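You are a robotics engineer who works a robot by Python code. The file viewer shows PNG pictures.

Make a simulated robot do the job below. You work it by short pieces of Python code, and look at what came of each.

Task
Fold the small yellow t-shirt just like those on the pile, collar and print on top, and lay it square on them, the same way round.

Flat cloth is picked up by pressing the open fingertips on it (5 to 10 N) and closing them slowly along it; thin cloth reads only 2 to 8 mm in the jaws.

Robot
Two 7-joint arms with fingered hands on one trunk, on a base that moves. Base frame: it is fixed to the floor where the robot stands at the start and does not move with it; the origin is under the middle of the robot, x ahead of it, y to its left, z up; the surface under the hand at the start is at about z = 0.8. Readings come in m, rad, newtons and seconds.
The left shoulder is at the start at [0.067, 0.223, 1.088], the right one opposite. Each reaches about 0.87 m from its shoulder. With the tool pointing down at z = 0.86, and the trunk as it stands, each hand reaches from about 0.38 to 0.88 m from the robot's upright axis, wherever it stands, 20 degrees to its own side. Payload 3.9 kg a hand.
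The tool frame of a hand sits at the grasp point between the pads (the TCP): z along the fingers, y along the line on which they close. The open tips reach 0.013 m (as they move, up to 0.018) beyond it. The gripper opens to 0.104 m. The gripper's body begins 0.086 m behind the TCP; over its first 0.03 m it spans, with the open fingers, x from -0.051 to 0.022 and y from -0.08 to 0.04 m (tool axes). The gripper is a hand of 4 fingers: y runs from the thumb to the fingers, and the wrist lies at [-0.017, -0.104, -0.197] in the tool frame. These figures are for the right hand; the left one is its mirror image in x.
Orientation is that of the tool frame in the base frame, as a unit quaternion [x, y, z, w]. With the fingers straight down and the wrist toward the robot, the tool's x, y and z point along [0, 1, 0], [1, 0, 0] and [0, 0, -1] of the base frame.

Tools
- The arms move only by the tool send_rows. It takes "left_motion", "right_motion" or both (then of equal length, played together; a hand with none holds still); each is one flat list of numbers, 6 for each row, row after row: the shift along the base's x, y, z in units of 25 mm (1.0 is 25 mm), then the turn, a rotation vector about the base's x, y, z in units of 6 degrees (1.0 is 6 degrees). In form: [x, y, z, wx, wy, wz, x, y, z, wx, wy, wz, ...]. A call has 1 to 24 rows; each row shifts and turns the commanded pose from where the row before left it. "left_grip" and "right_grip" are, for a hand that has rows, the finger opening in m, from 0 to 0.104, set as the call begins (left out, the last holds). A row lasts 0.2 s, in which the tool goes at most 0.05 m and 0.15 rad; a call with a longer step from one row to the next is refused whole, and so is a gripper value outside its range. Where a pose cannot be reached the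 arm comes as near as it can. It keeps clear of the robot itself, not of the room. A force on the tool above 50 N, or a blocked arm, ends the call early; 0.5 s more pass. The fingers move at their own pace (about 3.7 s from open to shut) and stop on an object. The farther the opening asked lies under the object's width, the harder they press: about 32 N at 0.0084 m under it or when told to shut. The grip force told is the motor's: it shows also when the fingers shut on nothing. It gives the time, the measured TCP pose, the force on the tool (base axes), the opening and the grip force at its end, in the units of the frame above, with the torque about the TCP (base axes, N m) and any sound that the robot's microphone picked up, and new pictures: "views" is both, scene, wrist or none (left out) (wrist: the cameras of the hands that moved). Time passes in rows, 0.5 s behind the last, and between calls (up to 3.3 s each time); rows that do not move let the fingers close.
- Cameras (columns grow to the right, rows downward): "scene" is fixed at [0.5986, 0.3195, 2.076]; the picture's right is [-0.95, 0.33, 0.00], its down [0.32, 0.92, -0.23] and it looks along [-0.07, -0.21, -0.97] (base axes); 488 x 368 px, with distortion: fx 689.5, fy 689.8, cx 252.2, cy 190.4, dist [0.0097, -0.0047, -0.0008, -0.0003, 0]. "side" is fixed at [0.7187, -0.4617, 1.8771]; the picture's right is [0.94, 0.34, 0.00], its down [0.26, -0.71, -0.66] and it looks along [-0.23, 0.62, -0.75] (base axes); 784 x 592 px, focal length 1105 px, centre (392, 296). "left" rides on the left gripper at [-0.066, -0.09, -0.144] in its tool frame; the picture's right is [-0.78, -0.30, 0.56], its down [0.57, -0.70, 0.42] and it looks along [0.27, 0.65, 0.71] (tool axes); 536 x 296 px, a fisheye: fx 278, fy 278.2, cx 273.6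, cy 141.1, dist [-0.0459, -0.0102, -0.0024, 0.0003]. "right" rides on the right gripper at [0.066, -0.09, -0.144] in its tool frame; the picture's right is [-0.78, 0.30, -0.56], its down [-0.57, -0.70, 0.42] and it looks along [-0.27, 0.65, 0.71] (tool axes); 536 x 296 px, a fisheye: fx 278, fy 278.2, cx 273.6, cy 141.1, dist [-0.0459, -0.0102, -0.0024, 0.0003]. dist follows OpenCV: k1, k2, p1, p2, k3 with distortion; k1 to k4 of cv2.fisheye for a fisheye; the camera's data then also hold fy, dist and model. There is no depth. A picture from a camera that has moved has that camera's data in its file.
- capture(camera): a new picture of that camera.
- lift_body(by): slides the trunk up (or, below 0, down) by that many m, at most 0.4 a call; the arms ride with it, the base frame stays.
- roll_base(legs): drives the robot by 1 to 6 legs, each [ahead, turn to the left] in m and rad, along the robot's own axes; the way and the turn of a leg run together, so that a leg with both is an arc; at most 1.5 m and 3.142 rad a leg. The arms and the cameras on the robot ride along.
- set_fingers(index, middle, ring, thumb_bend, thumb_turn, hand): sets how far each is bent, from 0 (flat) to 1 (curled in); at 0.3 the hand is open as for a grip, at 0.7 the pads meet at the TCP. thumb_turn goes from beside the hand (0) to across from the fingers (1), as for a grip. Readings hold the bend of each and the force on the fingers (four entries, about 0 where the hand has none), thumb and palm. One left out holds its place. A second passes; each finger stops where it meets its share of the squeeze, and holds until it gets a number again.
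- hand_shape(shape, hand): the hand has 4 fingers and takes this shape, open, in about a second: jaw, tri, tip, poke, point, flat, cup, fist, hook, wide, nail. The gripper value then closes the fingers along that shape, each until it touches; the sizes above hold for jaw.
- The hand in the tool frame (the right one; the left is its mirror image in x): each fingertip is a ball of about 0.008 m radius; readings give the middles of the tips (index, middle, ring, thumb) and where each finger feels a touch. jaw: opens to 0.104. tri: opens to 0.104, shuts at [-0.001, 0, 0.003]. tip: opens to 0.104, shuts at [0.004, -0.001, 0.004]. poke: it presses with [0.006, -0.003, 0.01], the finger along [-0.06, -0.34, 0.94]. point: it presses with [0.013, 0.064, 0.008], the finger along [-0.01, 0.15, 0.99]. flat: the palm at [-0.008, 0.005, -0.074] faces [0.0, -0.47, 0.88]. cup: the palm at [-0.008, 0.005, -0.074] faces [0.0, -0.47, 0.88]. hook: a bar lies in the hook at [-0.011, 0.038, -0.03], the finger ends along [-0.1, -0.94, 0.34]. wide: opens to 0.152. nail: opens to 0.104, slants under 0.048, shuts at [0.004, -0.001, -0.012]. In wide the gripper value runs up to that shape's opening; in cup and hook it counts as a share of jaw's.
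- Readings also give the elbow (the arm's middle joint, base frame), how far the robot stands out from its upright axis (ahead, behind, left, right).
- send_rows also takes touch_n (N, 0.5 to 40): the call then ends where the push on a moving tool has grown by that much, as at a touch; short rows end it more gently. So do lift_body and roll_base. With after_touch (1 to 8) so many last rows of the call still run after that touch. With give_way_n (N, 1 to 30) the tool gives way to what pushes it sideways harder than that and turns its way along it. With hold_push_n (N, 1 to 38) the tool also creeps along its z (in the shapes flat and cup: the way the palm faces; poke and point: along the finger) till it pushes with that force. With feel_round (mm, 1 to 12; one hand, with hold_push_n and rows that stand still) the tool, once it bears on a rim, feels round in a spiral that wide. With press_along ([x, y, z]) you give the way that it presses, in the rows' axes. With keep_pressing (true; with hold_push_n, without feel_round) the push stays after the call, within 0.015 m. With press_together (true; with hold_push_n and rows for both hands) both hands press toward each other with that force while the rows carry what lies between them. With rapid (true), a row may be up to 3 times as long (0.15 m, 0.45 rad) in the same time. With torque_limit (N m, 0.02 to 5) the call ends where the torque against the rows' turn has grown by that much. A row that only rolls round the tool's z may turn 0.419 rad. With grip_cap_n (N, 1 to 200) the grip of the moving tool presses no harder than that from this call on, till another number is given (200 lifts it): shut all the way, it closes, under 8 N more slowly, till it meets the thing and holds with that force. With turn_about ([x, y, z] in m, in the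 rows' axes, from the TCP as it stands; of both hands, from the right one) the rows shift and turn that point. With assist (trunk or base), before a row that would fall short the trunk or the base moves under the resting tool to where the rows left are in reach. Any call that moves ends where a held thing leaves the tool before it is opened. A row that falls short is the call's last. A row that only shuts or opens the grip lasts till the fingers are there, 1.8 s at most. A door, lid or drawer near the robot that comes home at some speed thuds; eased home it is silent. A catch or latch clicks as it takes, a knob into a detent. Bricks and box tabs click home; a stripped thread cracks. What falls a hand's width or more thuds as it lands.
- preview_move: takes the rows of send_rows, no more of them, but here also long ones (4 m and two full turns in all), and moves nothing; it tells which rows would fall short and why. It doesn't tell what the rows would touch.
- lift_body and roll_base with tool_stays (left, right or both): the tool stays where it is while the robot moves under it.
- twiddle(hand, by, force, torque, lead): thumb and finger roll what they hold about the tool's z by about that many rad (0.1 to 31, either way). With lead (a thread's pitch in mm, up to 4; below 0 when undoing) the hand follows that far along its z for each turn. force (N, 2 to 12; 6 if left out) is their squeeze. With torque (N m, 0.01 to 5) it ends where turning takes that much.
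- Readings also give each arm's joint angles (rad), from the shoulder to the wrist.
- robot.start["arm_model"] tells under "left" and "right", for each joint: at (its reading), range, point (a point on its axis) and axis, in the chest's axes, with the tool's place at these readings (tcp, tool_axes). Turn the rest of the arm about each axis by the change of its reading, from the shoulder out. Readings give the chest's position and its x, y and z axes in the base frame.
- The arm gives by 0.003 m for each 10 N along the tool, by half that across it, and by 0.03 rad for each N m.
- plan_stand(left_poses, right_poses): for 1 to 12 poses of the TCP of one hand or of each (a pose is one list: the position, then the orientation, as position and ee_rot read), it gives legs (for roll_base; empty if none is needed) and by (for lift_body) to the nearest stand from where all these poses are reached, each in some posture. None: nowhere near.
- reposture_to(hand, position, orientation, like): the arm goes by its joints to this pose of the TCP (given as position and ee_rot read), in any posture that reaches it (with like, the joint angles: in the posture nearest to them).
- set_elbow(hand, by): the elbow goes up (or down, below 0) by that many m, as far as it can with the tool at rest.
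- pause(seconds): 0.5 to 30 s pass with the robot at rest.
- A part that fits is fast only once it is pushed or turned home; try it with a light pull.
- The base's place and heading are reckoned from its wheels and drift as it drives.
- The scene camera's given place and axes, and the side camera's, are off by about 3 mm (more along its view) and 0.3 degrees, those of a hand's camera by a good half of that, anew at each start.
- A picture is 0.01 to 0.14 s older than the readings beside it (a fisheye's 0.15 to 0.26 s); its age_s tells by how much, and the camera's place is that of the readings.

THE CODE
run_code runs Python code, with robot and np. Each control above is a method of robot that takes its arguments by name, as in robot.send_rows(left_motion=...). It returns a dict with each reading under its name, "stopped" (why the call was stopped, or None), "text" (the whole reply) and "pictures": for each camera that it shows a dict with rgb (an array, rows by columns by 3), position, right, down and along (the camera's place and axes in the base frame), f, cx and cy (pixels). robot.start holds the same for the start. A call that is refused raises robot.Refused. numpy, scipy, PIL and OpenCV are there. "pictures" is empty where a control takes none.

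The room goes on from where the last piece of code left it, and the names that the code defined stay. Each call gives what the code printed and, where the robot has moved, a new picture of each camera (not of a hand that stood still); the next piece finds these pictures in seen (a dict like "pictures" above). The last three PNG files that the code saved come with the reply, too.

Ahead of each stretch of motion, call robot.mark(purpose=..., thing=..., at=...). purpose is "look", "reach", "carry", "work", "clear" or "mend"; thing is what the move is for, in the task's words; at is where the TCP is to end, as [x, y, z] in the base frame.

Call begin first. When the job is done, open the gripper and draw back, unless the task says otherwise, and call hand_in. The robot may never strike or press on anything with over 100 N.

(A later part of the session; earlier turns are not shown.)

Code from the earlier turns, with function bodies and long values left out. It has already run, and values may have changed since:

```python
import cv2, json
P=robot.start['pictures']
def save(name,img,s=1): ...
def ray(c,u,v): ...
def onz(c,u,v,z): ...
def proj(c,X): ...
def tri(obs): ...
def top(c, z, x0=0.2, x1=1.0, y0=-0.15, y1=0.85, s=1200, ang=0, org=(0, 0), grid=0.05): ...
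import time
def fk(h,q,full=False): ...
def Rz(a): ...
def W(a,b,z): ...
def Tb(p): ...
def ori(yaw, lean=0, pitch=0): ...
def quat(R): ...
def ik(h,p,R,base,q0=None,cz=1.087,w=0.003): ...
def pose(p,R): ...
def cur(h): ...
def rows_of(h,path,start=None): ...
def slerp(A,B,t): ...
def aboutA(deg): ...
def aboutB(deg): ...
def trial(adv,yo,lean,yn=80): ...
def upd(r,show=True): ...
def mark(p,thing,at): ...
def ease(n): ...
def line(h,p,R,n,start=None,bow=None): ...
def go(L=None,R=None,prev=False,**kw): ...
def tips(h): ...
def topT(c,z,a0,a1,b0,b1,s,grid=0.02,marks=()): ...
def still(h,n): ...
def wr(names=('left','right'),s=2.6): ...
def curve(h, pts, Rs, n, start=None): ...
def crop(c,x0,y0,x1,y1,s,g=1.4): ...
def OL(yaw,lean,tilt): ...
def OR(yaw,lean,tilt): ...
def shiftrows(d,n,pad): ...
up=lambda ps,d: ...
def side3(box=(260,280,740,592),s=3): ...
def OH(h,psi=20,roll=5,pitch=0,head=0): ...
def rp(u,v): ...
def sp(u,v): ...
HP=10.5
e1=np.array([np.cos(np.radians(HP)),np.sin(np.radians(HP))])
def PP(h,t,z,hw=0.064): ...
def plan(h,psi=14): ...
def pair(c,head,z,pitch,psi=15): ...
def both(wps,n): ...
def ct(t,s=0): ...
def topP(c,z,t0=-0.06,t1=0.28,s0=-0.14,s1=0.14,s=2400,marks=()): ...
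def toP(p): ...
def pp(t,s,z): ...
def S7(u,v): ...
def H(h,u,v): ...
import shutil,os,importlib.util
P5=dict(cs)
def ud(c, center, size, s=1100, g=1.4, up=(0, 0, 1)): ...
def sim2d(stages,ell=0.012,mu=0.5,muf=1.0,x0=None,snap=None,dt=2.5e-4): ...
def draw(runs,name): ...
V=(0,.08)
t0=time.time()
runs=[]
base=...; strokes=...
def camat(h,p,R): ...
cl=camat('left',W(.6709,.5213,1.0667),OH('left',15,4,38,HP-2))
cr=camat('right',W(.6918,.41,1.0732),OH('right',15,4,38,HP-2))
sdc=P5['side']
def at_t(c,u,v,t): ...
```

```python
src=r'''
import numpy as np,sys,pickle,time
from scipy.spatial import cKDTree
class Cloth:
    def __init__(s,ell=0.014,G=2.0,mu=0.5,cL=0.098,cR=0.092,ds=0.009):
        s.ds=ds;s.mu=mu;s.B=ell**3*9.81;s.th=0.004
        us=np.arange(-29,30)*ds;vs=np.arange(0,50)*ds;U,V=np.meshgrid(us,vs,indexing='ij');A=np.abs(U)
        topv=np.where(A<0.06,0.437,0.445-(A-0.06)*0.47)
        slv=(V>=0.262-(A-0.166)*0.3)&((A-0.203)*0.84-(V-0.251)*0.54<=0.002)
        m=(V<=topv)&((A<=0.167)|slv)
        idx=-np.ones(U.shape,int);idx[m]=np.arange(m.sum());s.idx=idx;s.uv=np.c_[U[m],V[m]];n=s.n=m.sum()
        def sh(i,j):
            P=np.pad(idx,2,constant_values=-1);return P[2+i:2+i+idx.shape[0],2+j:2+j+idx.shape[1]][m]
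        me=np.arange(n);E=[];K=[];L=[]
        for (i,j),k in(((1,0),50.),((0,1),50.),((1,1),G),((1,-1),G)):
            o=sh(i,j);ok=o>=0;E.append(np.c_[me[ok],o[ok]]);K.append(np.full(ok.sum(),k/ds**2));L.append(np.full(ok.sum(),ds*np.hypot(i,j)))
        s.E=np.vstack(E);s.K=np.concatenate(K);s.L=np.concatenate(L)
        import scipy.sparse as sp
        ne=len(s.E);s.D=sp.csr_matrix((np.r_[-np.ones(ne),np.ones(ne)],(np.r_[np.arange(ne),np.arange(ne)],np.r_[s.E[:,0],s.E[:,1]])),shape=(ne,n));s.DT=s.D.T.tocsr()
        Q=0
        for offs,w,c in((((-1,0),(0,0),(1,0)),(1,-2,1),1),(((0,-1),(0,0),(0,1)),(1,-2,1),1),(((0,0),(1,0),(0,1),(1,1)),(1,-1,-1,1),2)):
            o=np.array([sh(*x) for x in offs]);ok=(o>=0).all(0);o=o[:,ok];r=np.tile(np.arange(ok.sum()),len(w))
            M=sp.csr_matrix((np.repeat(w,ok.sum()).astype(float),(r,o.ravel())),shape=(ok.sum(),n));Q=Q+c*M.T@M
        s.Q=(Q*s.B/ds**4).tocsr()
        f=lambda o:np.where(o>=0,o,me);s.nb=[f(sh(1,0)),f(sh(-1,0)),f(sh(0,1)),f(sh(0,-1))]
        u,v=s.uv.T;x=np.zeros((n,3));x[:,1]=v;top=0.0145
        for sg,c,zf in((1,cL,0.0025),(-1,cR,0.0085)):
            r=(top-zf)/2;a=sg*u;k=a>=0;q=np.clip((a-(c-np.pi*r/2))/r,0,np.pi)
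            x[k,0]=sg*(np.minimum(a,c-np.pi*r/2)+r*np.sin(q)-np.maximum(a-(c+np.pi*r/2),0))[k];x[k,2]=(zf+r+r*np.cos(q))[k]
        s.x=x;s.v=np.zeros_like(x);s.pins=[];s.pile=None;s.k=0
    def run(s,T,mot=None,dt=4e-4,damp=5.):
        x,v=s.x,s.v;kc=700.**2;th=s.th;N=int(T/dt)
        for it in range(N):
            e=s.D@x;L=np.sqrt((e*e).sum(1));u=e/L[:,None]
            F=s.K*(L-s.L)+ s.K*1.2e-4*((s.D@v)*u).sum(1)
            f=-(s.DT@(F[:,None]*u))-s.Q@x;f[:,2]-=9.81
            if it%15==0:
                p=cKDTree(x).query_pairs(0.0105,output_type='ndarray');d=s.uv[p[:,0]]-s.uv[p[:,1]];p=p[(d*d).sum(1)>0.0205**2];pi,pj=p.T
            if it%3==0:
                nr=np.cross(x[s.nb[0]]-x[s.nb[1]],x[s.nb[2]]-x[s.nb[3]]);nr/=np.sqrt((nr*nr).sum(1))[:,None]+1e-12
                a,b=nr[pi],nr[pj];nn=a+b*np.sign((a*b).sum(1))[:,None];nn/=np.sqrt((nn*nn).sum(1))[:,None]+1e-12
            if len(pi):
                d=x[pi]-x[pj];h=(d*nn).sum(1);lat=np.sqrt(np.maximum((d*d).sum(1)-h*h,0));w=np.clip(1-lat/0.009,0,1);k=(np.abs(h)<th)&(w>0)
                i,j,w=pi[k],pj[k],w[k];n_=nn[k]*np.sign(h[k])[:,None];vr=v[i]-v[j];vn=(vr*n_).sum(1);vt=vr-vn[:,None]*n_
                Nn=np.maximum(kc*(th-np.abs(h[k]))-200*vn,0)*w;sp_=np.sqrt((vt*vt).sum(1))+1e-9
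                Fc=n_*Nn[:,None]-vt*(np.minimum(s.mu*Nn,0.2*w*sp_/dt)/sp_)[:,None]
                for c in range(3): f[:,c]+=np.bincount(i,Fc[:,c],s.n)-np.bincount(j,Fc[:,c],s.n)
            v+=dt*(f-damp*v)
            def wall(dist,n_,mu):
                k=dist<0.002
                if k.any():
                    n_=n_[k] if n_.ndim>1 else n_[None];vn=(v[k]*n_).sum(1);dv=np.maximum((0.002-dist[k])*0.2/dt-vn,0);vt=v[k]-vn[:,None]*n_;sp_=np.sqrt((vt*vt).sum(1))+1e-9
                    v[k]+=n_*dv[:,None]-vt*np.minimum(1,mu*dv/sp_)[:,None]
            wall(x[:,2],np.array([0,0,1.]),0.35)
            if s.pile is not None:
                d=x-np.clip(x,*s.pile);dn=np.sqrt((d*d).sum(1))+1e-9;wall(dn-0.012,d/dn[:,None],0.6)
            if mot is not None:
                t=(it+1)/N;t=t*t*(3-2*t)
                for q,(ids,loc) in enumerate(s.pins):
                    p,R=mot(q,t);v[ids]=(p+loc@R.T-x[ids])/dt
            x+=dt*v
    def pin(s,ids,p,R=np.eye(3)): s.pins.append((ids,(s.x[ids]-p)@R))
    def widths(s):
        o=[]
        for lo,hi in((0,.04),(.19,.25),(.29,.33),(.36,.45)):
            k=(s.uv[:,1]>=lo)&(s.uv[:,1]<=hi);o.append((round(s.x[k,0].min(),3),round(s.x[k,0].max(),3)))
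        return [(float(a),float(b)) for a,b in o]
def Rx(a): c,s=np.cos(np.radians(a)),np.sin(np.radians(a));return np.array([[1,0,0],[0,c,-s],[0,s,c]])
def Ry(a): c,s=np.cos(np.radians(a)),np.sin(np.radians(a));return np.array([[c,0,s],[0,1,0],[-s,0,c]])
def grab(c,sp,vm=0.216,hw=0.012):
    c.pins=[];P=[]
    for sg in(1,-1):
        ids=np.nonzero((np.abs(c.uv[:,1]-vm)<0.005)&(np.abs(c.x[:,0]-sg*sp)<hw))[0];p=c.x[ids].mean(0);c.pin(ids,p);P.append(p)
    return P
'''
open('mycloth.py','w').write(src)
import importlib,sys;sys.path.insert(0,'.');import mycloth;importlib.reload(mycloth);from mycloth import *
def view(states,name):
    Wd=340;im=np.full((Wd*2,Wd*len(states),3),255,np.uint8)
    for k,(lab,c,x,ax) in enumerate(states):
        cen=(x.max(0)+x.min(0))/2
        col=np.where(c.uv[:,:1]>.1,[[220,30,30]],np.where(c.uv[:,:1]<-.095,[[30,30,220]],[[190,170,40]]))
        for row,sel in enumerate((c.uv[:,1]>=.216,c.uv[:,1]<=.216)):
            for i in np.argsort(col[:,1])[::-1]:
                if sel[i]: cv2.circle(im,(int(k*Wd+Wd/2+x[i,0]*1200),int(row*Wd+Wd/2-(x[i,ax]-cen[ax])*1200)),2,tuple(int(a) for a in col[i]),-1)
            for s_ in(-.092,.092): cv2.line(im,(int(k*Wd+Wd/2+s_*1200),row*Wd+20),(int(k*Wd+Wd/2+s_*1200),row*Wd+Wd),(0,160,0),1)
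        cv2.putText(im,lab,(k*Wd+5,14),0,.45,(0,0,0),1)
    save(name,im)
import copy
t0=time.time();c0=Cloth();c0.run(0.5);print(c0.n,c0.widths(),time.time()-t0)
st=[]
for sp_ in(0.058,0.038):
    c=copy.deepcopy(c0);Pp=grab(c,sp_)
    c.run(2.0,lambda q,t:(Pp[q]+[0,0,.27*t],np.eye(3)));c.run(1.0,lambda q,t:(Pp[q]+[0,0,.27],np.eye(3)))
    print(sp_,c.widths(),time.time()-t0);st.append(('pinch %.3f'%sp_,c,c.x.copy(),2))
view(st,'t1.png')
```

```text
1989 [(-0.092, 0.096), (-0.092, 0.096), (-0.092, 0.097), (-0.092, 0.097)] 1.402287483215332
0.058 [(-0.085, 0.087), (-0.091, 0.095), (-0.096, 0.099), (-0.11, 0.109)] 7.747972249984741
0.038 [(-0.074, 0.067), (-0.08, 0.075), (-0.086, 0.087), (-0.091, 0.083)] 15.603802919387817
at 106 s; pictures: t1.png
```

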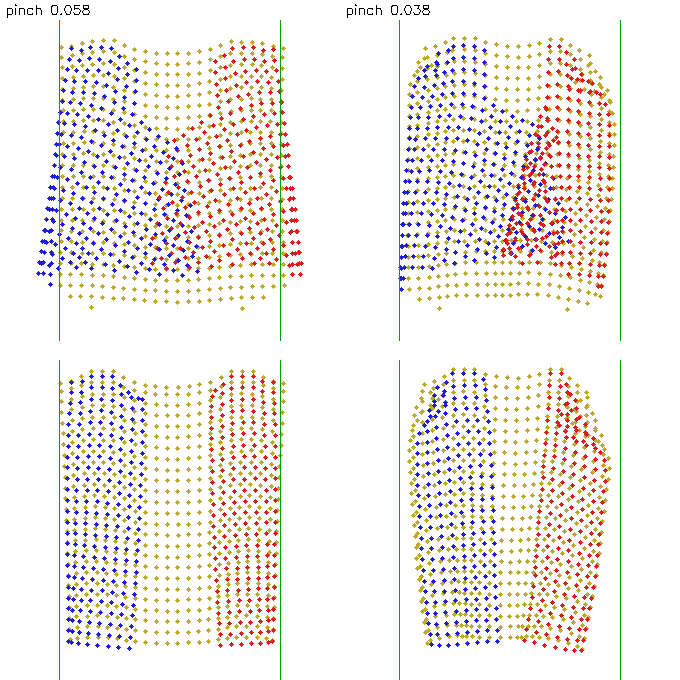

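```python
src2=r'''
from mycloth import *
import copy
def seg(c,P0,P1,T,a0=0,a1=0,RY0=None,RY1=None):
    def m(q,t):
        R=Rx(a0+(a1-a0)*t)
        if RY0 is not None: R=R@Ry((RY0+(RY1-RY0)*t)*(1 if q==0 else -1))
        return P0[q]+(P1[q]-P0[q])*t,R
    c.run(T,m)
def lay(c,P,a0,ry=0,path=((.268,.295),(.25,.255),(.125,.195),(-.005,.085))):
    at=lambda t,z:[np.array([p[0],t,z]) for p in P]
    cur=P;a=a0
    for (t,z),T,a1 in zip(path,(1.5,.8,1.6,1.8),(30,35,40,65)):
        nx=at(t,z);seg(c,cur,nx,T,a,a0*0+a1+c.aoff,ry,ry);cur=nx;a=a1+c.aoff
        if c.pile is None: c.pile=(np.array([-.08,.012,-1]),np.array([.08,.195,.048]))
    c.pins=[];c.run(.8)
def first(ell,G,mu):
    c=Cloth(ell,G,mu);c.run(.4);P=grab(c,.058);c.aoff=0
    Q=[p+[0,0.03,.28] for p in P];seg(c,P,Q,2.);seg(c,Q,Q,.5);h=c.widths();lay(c,Q,0);return c,h
def again(c,sp,ry=0,deep=.024):
    c=copy.deepcopy(c);c.pins=[];P=[]
    for sg in(1,-1):
        ids=np.nonzero((np.abs(np.abs(c.uv[:,1]-.216)-0)<0.005)&(np.abs(c.x[:,0]-sg*sp)<.0115))[0];p=c.x[ids].mean(0);c.pin(ids,p);P.append(p)
    c.aoff=-80
    Q=[np.array([p[0],.10,.215]) for p in P];seg(c,P,Q,1.6,0,-45,0,0)
    Q2=[np.array([p[0],.24,.30]) for p in P];seg(c,Q,Q2,1.4,-45,-65,0,ry);seg(c,Q2,Q2,.8,-65,-65,ry,ry);h=c.widths();xh=c.x.copy()
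    lay(c,Q2,-65,ry);return c,h,xh
if __name__=='__main__':
    res={}
    for par in eval(sys.argv[1]):
        c,h=first(*par);res[par,None]=(c,h,None)
        for v in eval(sys.argv[2]): res[par,v]=again(c,*v)
        pickle.dump(res,open(sys.argv[3],'wb'))
'''
open('myrelay.py','w').write(src2)
import subprocess,pickle
env=dict(os.environ,OMP_NUM_THREADS='1',OPENBLAS_NUM_THREADS='1')
def batch(pars,vs):
    ps=[subprocess.Popen([sys.executable,'myrelay.py',repr(p),repr(vs),'r%d.pkl'%i],env=env,stderr=subprocess.PIPE) for i,p in enumerate(pars)]
    for p in ps: e=p.communicate()[1].decode();print(e[-500:],end='')
    res={}
    for i in range(len(pars)): res.update(pickle.load(open('r%d.pkl'%i,'rb')))
    for k,(c,h,xh) in res.items(): print(k,'hang',h[0],h[3],'laid',c.widths(),'y',c.x[:,1].min().round(3),c.x[:,1].max().round(3),'top',c.x[:,2].max().round(3))
    return res
t0=time.time()
res=batch([[(0.014,2.0,0.5)],[(0.017,0.7,0.8)]],[(0.046,0),(0.038,0)]);print(time.time()-t0)
view([(str(k[1]),c,c.x,1) for k,(c,h,xh) in res.items()][:3],'t1.png');view([(str(k[1]),c,c.x,1) for k,(c,h,xh) in res.items()][3:],'t2.png')
```

```text
((0.014, 2.0, 0.5), None) hang (-0.085, 0.087) (-0.11, 0.109) laid [(-0.093, 0.097), (-0.091, 0.098), (-0.105, 0.111), (-0.112, 0.112)] y -0.005 0.216 top 0.076
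((0.014, 2.0, 0.5), (0.046, 0)) hang (-0.075, 0.07) (-0.101, 0.098) laid [(-0.087, 0.083), (-0.091, 0.097), (-0.106, 0.104), (-0.107, 0.105)] y -0.004 0.217 top 0.083
((0.014, 2.0, 0.5), (0.038, 0)) hang (-0.068, 0.067) (-0.091, 0.095) laid [(-0.08, 0.08), (-0.093, 0.094), (-0.104, 0.104), (-0.106, 0.107)] y -0.002 0.218 top 0.084
((0.017, 0.7, 0.8), None) hang (-0.083, 0.085) (-0.108, 0.108) laid [(-0.091, 0.097), (-0.094, 0.095), (-0.111, 0.11), (-0.113, 0.114)] y -0.004 0.218 top 0.08
((0.017, 0.7, 0.8), (0.046, 0)) hang (-0.073, 0.071) (-0.104, 0.099) laid [(-0.087, 0.09), (-0.08, 0.108), (-0.077, 0.111), (-0.087, 0.126)] y -0.002 0.225 top 0.089
((0.017, 0.7, 0.8), (0.038, 0)) hang (-0.063, 0.062) (-0.096, 0.094) laid [(-0.081, 0.084), (-0.102, 0.091), (-0.11, 0.103), (-0.111, 0.106)] y 0.004 0.225 top 0.086
98.26053142547607
at 106 s; pictures: t1.png, t2.png
```

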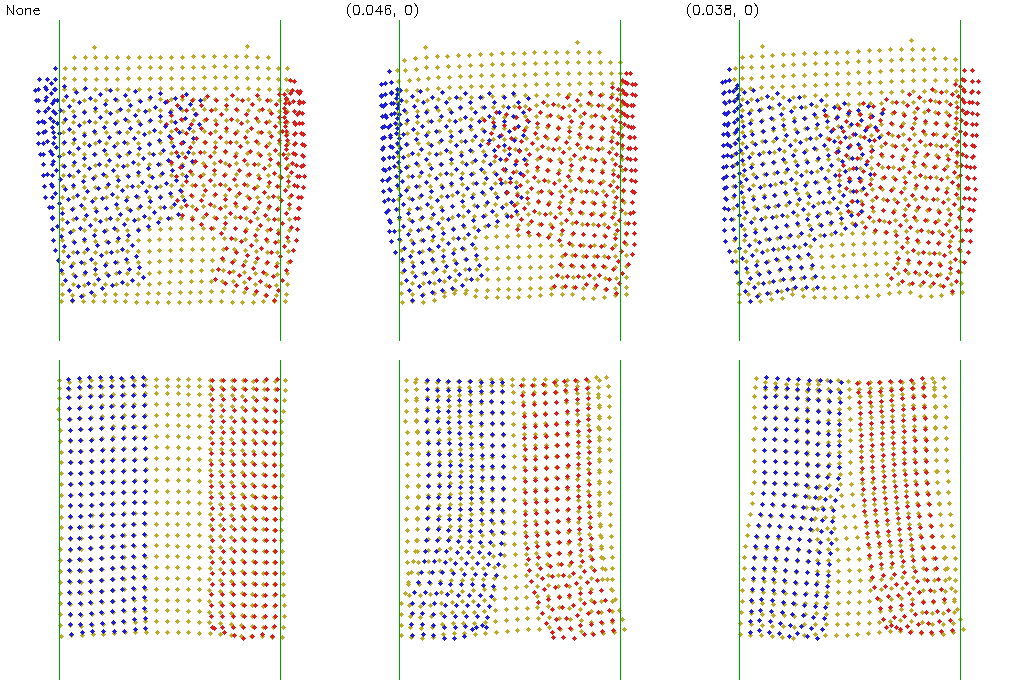

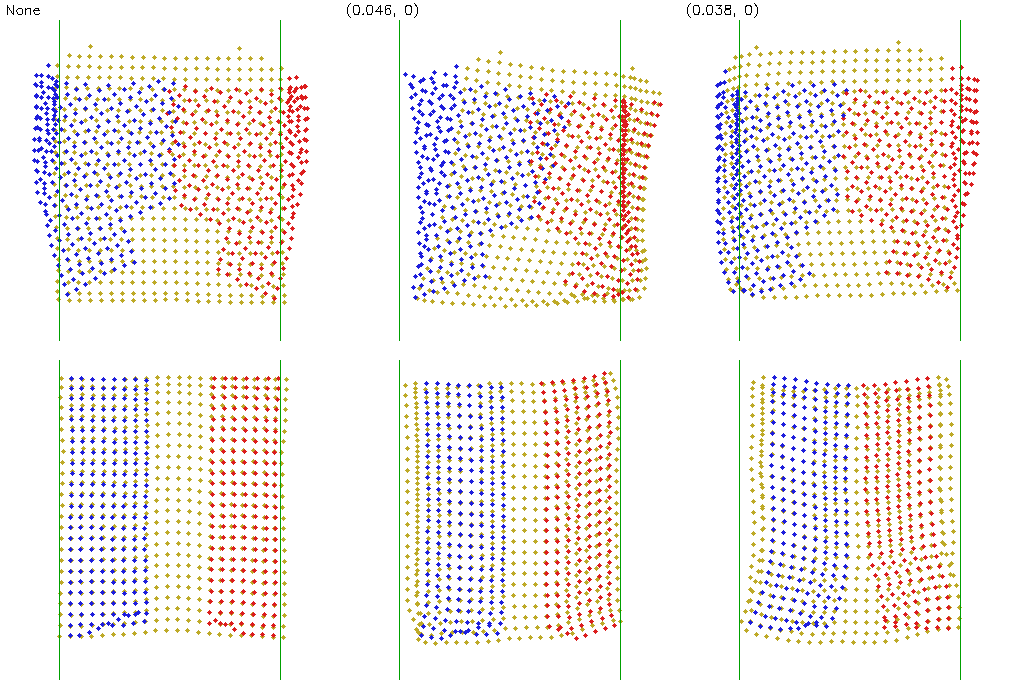

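```python
import time
from PIL import Image
pics={}
for c in ['scene','side','left','right']:
    r=robot.capture(camera=c)
    pics[c]=r['pictures'][c]
Image.fromarray(pics['side']['rgb']).resize((1568,1184),Image.LANCZOS).save('f_side.png')
Image.fromarray(pics['scene']['rgb']).resize((1464,1104),Image.LANCZOS).save('f_scene.png')
im=np.vstack([pics['left']['rgb'],pics['right']['rgb']])
Image.fromarray(im).resize((1340,1480),Image.LANCZOS).save('f_wr.png')
```

```text
at 106 s; pictures: f_side.png, f_scene.png, f_wr.png
```

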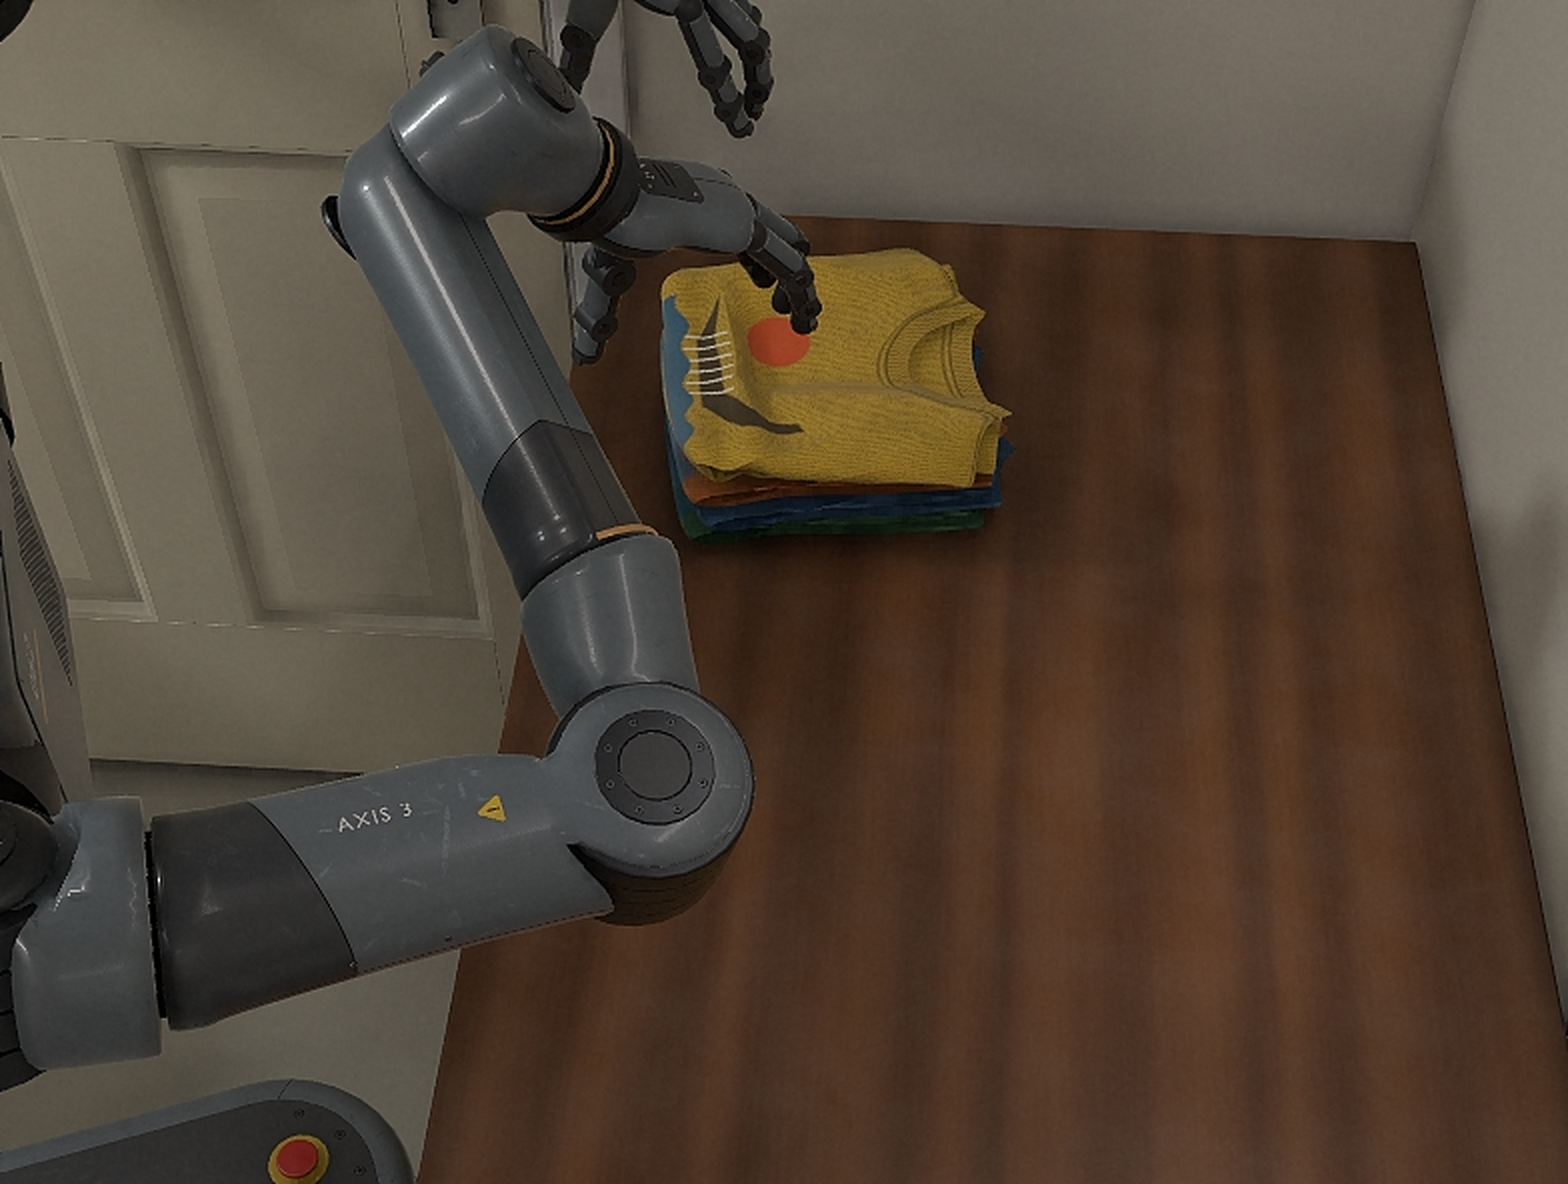

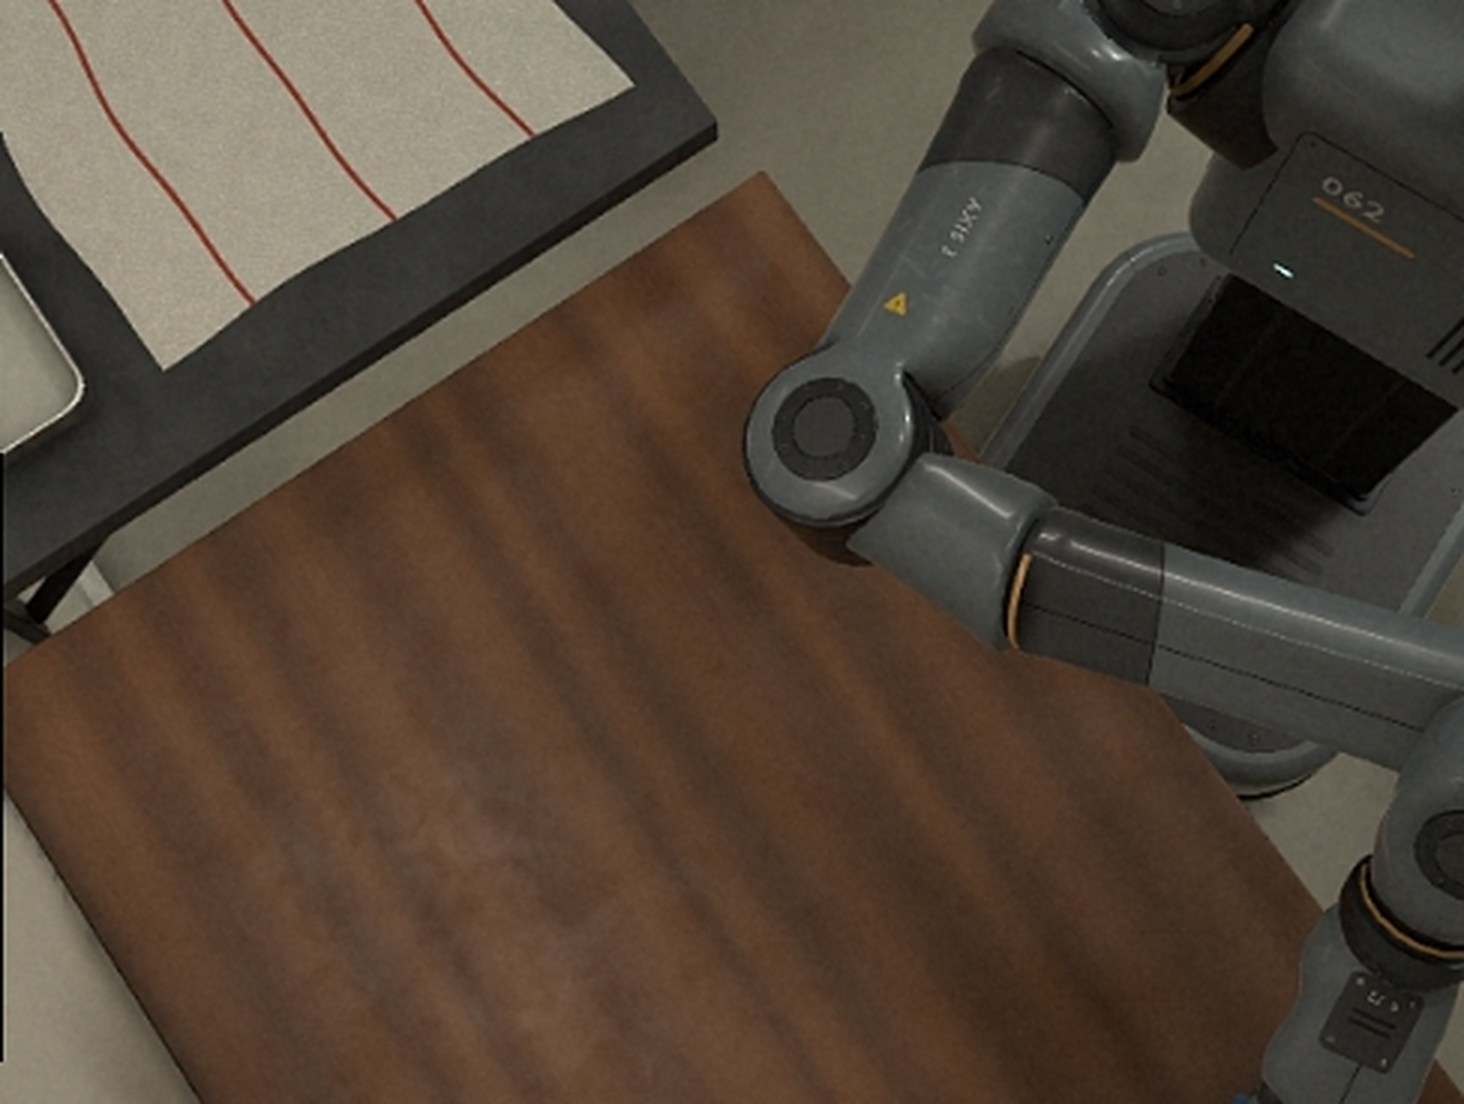

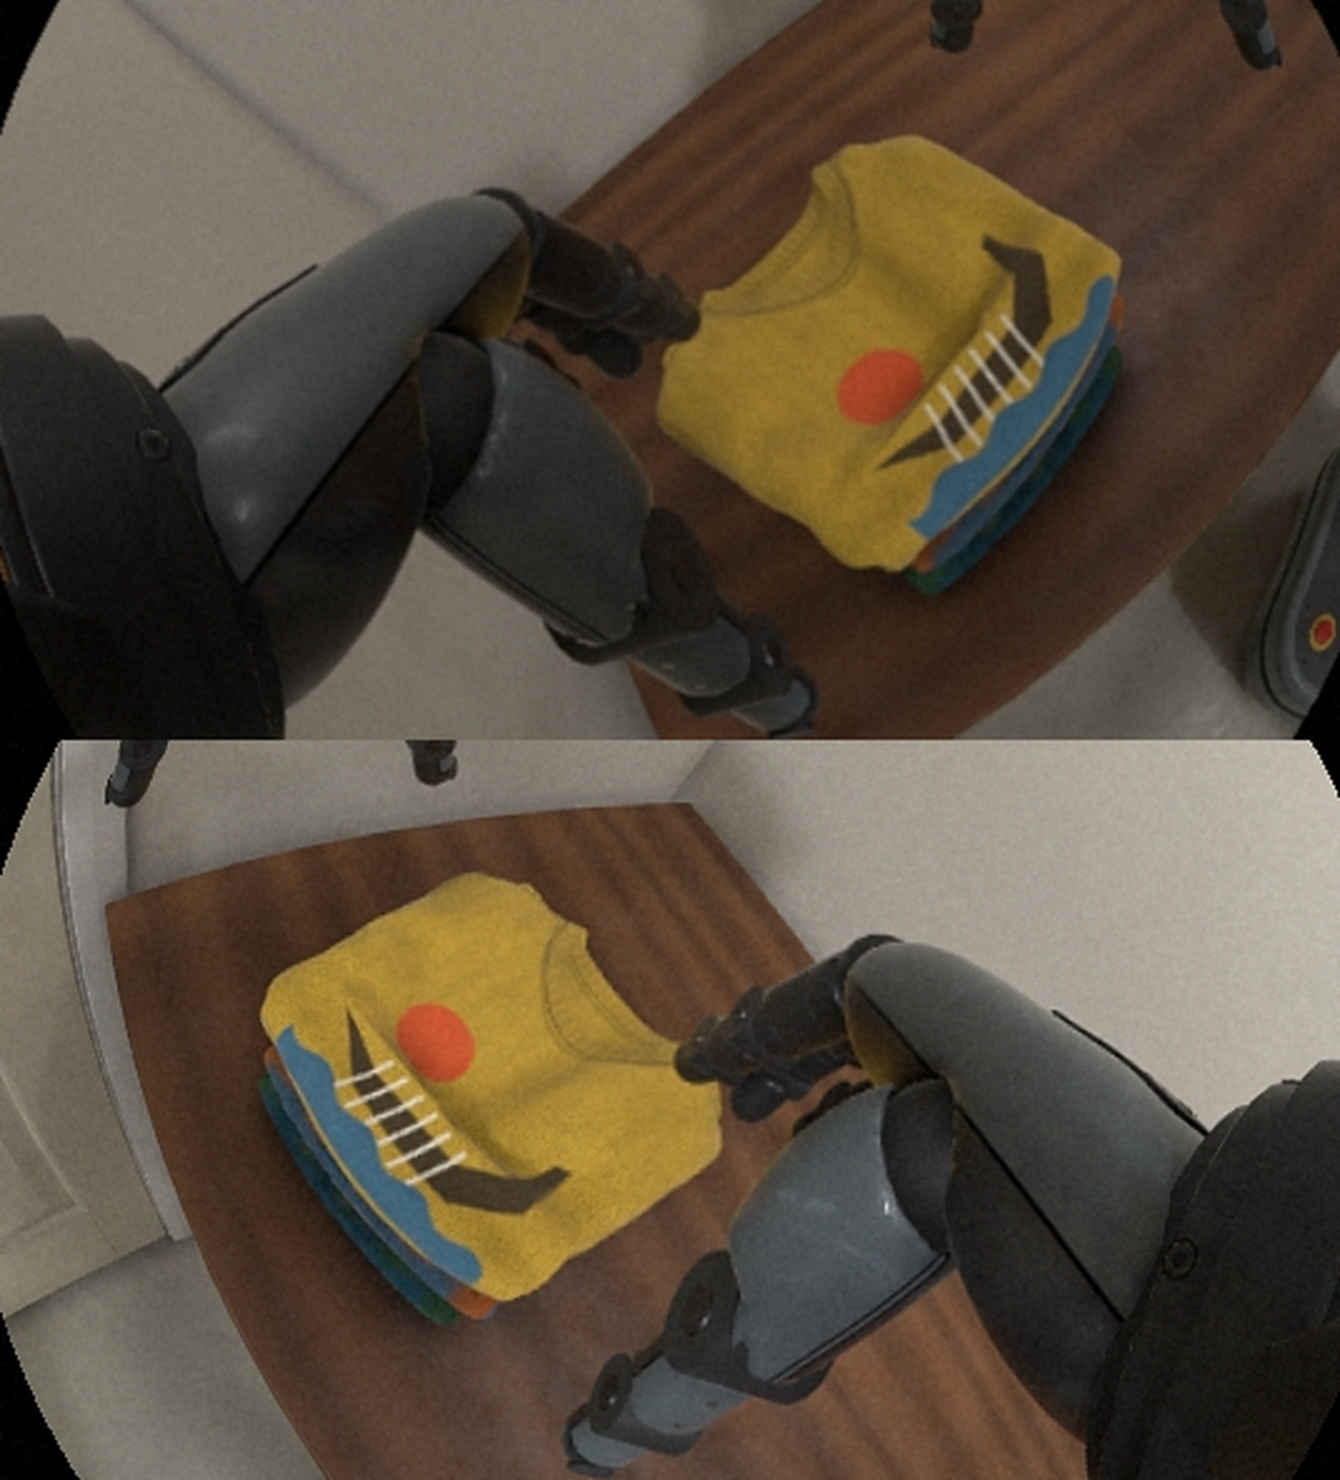

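```python
import os, inspect
print(os.cpu_count())
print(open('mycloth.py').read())
print('-----')
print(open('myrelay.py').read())
```

```text
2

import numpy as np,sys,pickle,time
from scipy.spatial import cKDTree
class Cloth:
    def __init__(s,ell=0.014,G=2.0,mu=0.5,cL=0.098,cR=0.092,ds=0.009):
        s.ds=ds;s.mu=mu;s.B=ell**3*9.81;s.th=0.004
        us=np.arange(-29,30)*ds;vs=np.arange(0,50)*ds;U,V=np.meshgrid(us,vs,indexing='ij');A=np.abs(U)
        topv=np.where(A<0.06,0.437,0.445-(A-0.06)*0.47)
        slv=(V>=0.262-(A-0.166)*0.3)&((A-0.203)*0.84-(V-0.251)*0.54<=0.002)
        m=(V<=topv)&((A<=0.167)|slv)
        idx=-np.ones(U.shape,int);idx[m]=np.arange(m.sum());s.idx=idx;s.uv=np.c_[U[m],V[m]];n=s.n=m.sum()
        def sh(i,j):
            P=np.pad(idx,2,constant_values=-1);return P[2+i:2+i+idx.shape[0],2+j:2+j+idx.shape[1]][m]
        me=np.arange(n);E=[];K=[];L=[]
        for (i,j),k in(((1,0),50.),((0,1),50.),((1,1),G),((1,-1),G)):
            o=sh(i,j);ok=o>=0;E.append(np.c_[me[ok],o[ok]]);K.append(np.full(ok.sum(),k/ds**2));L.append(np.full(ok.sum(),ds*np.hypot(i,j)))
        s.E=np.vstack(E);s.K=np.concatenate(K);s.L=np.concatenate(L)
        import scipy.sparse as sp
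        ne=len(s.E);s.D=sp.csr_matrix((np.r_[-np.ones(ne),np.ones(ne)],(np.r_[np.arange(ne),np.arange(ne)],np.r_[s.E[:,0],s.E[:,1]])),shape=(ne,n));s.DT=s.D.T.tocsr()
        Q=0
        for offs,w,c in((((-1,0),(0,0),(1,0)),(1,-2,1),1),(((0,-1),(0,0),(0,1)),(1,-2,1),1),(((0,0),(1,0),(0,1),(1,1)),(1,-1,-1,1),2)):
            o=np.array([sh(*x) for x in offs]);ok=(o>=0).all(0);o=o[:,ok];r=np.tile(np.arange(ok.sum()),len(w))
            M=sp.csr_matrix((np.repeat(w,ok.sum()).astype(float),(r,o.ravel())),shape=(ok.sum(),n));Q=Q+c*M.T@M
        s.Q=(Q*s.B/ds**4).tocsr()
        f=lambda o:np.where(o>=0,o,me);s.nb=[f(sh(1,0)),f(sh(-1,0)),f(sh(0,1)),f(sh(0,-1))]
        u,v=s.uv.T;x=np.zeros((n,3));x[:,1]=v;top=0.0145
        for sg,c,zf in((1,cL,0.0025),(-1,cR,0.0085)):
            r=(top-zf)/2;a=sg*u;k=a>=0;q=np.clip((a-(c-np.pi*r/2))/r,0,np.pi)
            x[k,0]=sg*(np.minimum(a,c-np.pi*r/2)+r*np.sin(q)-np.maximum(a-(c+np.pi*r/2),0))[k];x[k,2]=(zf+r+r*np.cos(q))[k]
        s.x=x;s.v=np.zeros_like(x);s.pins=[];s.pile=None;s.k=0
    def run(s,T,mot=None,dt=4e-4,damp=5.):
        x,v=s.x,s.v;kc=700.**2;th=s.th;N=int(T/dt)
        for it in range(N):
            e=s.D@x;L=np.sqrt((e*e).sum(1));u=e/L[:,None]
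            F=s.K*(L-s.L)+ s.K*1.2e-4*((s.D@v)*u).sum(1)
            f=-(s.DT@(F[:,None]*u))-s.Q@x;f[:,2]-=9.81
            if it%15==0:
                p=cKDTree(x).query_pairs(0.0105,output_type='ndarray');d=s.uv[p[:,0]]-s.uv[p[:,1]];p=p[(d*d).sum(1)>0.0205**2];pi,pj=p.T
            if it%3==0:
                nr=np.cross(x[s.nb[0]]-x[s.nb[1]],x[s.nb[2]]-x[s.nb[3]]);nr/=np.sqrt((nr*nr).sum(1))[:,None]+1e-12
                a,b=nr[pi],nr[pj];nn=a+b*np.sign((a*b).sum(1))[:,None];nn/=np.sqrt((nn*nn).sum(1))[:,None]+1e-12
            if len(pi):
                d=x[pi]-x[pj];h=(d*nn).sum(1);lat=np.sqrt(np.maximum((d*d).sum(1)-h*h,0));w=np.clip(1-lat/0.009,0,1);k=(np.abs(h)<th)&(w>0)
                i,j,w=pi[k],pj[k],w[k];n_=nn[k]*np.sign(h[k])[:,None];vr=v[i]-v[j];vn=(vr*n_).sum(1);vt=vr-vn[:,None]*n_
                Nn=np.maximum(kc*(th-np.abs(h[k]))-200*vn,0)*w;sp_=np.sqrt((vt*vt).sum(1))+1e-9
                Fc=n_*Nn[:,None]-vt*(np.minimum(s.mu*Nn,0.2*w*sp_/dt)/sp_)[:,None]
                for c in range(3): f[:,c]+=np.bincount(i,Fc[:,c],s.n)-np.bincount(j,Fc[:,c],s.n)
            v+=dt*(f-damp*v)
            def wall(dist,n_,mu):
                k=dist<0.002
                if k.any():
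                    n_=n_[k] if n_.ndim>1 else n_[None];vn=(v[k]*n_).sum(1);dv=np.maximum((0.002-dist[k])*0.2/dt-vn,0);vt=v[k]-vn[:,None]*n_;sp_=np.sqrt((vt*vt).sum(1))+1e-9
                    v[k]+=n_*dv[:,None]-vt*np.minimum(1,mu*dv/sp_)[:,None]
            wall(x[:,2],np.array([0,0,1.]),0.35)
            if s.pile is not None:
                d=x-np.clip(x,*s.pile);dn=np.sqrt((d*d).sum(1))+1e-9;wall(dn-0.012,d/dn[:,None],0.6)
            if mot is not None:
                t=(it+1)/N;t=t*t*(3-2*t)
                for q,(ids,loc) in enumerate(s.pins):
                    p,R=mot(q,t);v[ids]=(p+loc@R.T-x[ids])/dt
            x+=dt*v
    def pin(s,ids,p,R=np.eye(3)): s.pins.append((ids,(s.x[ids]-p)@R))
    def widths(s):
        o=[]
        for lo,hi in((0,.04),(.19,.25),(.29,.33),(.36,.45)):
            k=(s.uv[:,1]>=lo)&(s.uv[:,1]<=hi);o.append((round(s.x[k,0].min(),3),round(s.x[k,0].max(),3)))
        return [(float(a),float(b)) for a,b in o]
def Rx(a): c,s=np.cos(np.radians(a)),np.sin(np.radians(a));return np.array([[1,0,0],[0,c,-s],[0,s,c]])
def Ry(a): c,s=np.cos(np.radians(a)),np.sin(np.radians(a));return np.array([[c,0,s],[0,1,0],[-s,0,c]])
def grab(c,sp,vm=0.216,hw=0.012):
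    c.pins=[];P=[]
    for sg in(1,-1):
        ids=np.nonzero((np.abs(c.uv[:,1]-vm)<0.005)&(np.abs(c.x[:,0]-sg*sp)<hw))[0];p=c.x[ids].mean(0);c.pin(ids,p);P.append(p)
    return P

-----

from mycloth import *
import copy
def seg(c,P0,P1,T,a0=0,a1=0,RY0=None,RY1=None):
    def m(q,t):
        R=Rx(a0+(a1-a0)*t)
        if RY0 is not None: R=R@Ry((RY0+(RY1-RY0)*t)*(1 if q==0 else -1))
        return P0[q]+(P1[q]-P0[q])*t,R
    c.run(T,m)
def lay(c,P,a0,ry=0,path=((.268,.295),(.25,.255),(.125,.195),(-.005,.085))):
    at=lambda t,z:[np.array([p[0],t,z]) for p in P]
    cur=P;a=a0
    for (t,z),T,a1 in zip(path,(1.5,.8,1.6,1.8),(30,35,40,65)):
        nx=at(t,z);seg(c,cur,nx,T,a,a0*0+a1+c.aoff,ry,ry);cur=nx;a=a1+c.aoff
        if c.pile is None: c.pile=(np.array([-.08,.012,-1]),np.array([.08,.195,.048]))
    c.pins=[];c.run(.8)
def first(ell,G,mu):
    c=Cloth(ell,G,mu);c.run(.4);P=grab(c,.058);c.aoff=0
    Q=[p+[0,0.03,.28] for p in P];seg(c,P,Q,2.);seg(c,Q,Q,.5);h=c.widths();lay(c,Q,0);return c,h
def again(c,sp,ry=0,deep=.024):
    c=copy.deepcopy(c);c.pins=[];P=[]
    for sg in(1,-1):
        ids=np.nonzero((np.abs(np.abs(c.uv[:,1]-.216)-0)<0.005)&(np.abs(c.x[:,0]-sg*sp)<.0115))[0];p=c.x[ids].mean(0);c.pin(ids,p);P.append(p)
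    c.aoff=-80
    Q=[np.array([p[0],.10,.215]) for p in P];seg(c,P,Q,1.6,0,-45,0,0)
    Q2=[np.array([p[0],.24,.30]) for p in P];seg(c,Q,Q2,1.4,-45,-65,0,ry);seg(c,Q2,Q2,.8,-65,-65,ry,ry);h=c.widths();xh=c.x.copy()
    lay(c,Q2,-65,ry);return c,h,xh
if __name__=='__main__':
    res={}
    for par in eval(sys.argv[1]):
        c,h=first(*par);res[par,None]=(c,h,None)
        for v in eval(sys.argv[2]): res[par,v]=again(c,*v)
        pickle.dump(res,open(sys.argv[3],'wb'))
at 106 s; pictures: none, as the robot has not moved
```

```python
import shutil
print(shutil.which('gcc'),shutil.which('cc'),shutil.which('clang'))
try:
    import numba; print('numba')
except Exception as e: print(e)
```

```text
None None None
No module named 'numba'
at 106 s; pictures: none, as the robot has not moved
```

```python
ims=[]
for c in ['left','right','side']:
    im=topP(pics[c],0.876,s=1900)
    im=np.ascontiguousarray(im)
    S=1900
    cv2.rectangle(im,(int((0.14-0.091)*S),int((0.28-0.215)*S)),(int((0.14+0.091)*S),int(0.28*S)),(0,255,255),1)
    ims.append(im)
save('tops.png',np.hstack(ims))
print([k for k in P.keys()] if isinstance(P,dict) else type(P))
im=robot.start['pictures']['side']['rgb']
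a=Image.fromarray(im).crop((300,100,540,300)).resize((960,800),Image.LANCZOS)
b=Image.fromarray(pics['side']['rgb']).crop((300,100,540,300)).resize((960,800),Image.LANCZOS)
Image.fromarray(np.hstack([np.array(a),np.array(b)])).save('cmp.png')
```

```text
['scene', 'right', 'left', 'side']
at 106 s; pictures: tops.png, cmp.png
```

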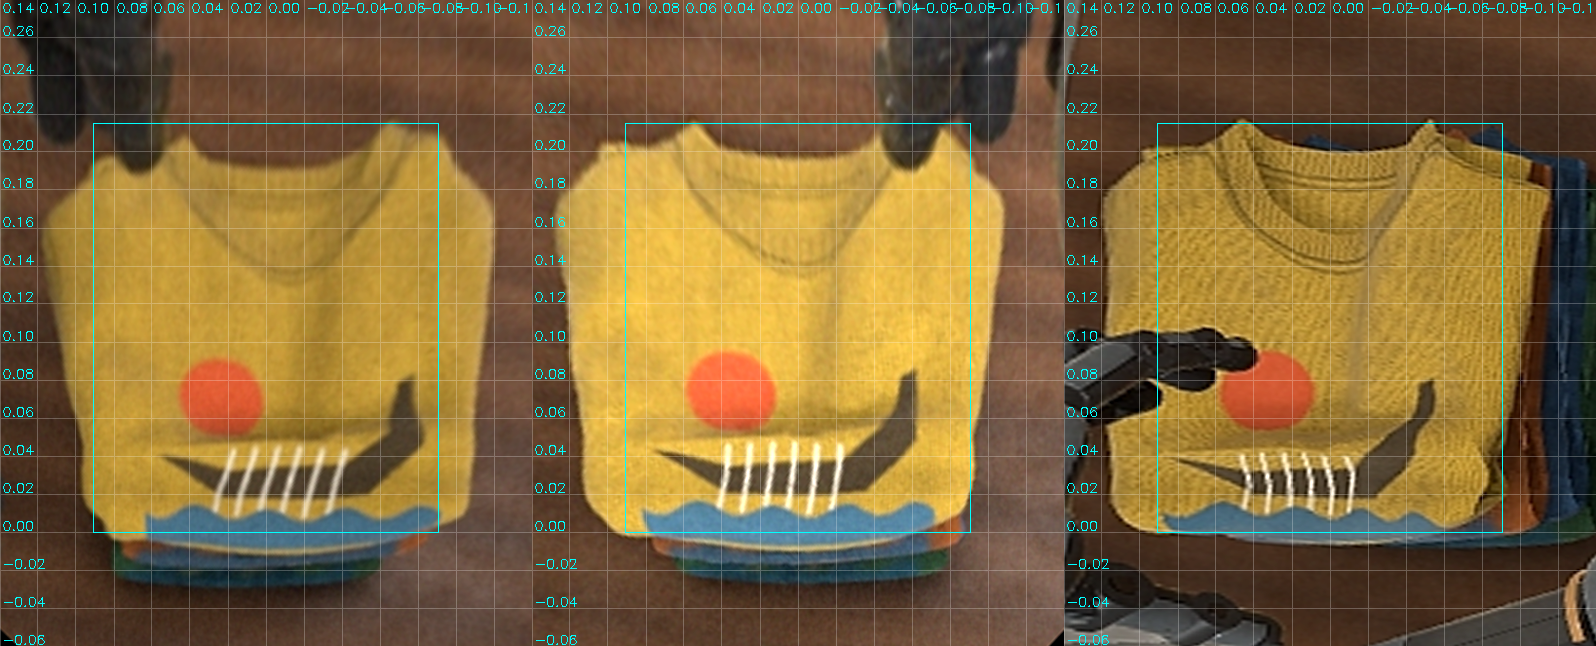

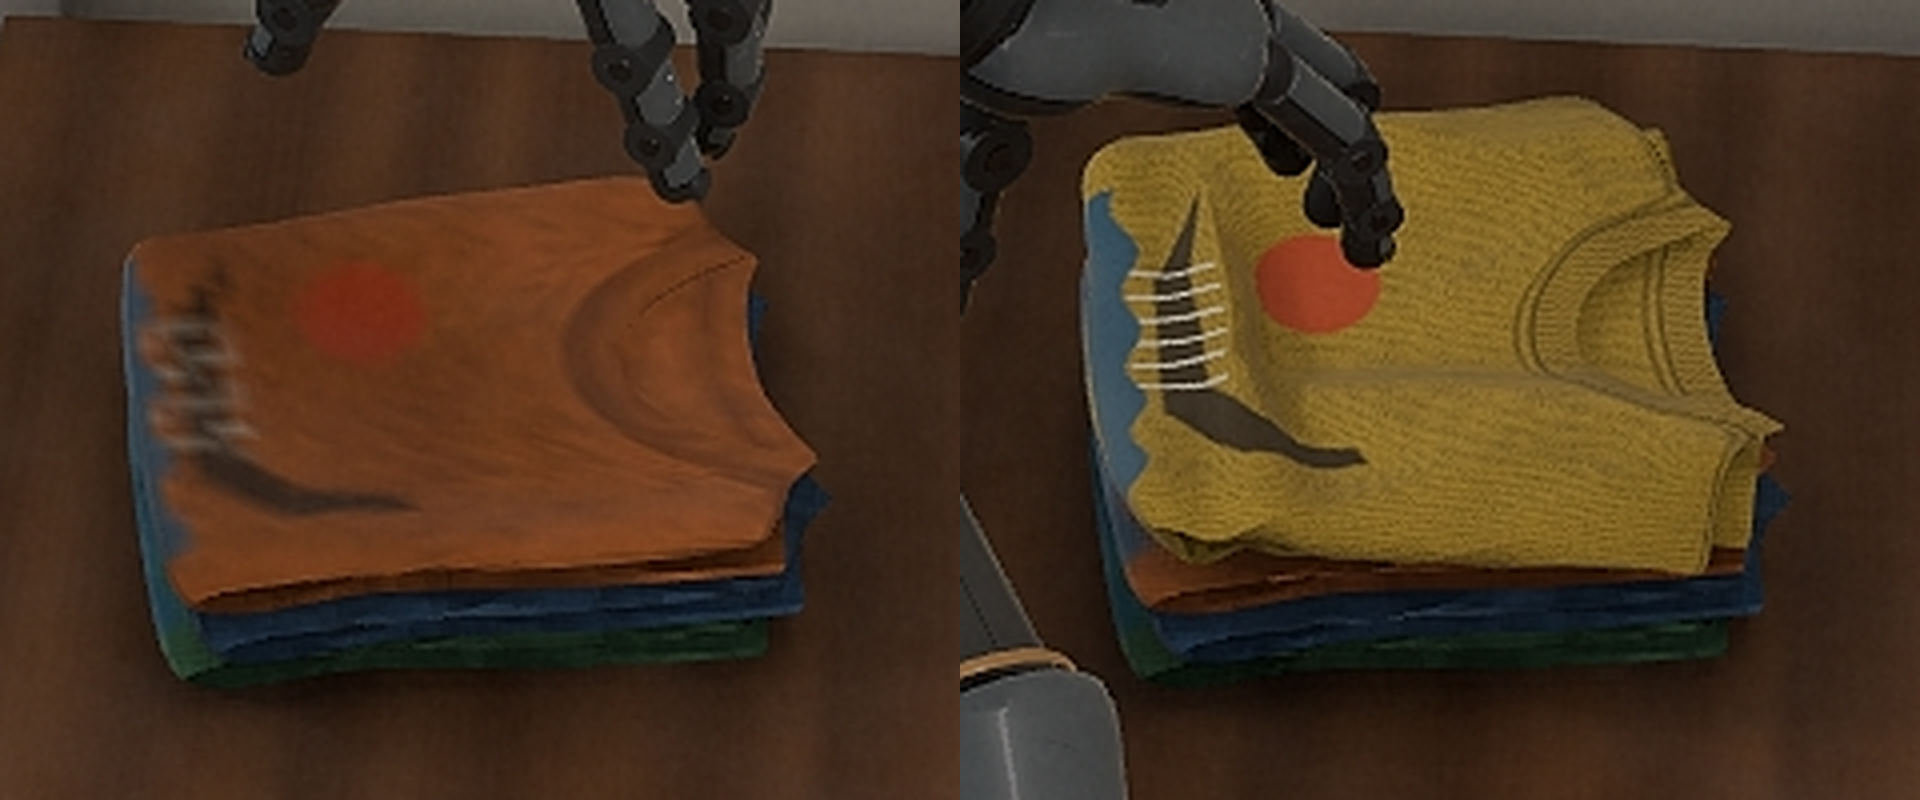

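```python
open('myrelay2.py','w').write('''
from myrelay import *
import os
def Rz_(a): c,s=np.cos(np.radians(a)),np.sin(np.radians(a));return np.array([[c,-s,0],[s,c,0],[0,0,1]])
def play(c,keys,k0):
    snaps=[]
    for k in keys:
        k1=np.array(k[:6],float)
        def m(q,t):
            y,z,sp,a,ry,rz=k0+(k1-k0)*t;sg=1 if q==0 else -1
            return np.array([sg*sp,y,z]),Ry(sg*ry)@Rz_(sg*rz)@Rx(a)
        c.run(k[6],m);k0=k1;snaps.append(c.x.copy())
    return snaps
def again2(c,sp0,sp1,ry,rz,keep=0.5):
    c=copy.deepcopy(c);c.pins=[];P=[]
    for sg in(1,-1):
        ids=np.nonzero((np.abs(c.uv[:,1]-.216)<0.005)&(np.abs(c.x[:,0]-sg*sp0)<.0115))[0];P.append(c.x[ids].mean(0));P[-1][0]=sg*sp0;c.pins.append(ids)
    y,z=np.mean(P,0)[1:];idl=c.pins;c.pins=[]
    for sg,ids in zip((1,-1),idl): c.pin(ids,np.array([sg*sp0,y,z]))
    k0=np.array([y,z,sp0,0,0,0]);sm=sp0+(sp1-sp0)*keep
    keys=[(.10,.215,sp0,-45,0,0,1.3),(.25,.30,sp0,-60,0,0,1.1),(.262,.30,sp1,-55,ry,rz,1.2),(.25,.255,sp1,-45,ry,rz,.7),(.125,.195,sm,-40,ry*keep,rz*keep,1.4),(-.005,.085,sp0,-15,0,0,1.5)]
    sn=play(c,keys,k0);c.pins=[];c.run(.7);return c,sn
if __name__=='__main__':
    for par,v in eval(sys.argv[1]):
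        fn='first_%g_%g_%g.pkl'%par
        if not os.path.exists(fn): pickle.dump(first(*par)[0],open(fn,'wb'))
        c=pickle.load(open(fn,'rb'))
        pickle.dump(again2(c,*v),open('v2_'+'_'.join('%g'%a for a in par+v)+'.pkl','wb'))
''')
import subprocess,sys,pickle,glob
def launch(jobs,script='myrelay2.py'):
    return [subprocess.Popen([sys.executable,script,repr(j)],env=env,stderr=subprocess.PIPE) for j in jobs]
try: print(list(res.keys()))
except Exception as e: print(e)
pA=(0.014,2.0,0.5);pB=(0.018,6.0,0.7)
vs=[(.055,.035,25,0),(.055,.035,0,0),(.055,.055,25,0),(.055,.04,15,25),(.055,.04,15,-25),(.045,.035,15,0)]
procs=launch([[(pA,v) for v in vs],[(pB,v) for v in vs]])
t0=time.time()
time.sleep(100)
print([p.poll() for p in procs],glob.glob('v2_*'))
```

```text
[((0.014, 2.0, 0.5), None), ((0.014, 2.0, 0.5), (0.046, 0)), ((0.014, 2.0, 0.5), (0.038, 0)), ((0.017, 0.7, 0.8), None), ((0.017, 0.7, 0.8), (0.046, 0)), ((0.017, 0.7, 0.8), (0.038, 0))]
[None, None] ['v2_0.014_2_0.5_0.055_0.035_0_0.pkl', 'v2_0.018_6_0.7_0.055_0.04_15_25.pkl', 'v2_0.018_6_0.7_0.055_0.035_0_0.pkl', 'v2_0.014_2_0.5_0.055_0.04_15_25.pkl', 'v2_0.018_6_0.7_0.055_0.055_25_0.pkl', 'v2_0.014_2_0.5_0.055_0.055_25_0.pkl', 'v2_0.018_6_0.7_0.055_0.035_25_0.pkl', 'v2_0.014_2_0.5_0.055_0.035_25_0.pkl']
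at 106 s; pictures: none, as the robot has not moved
```

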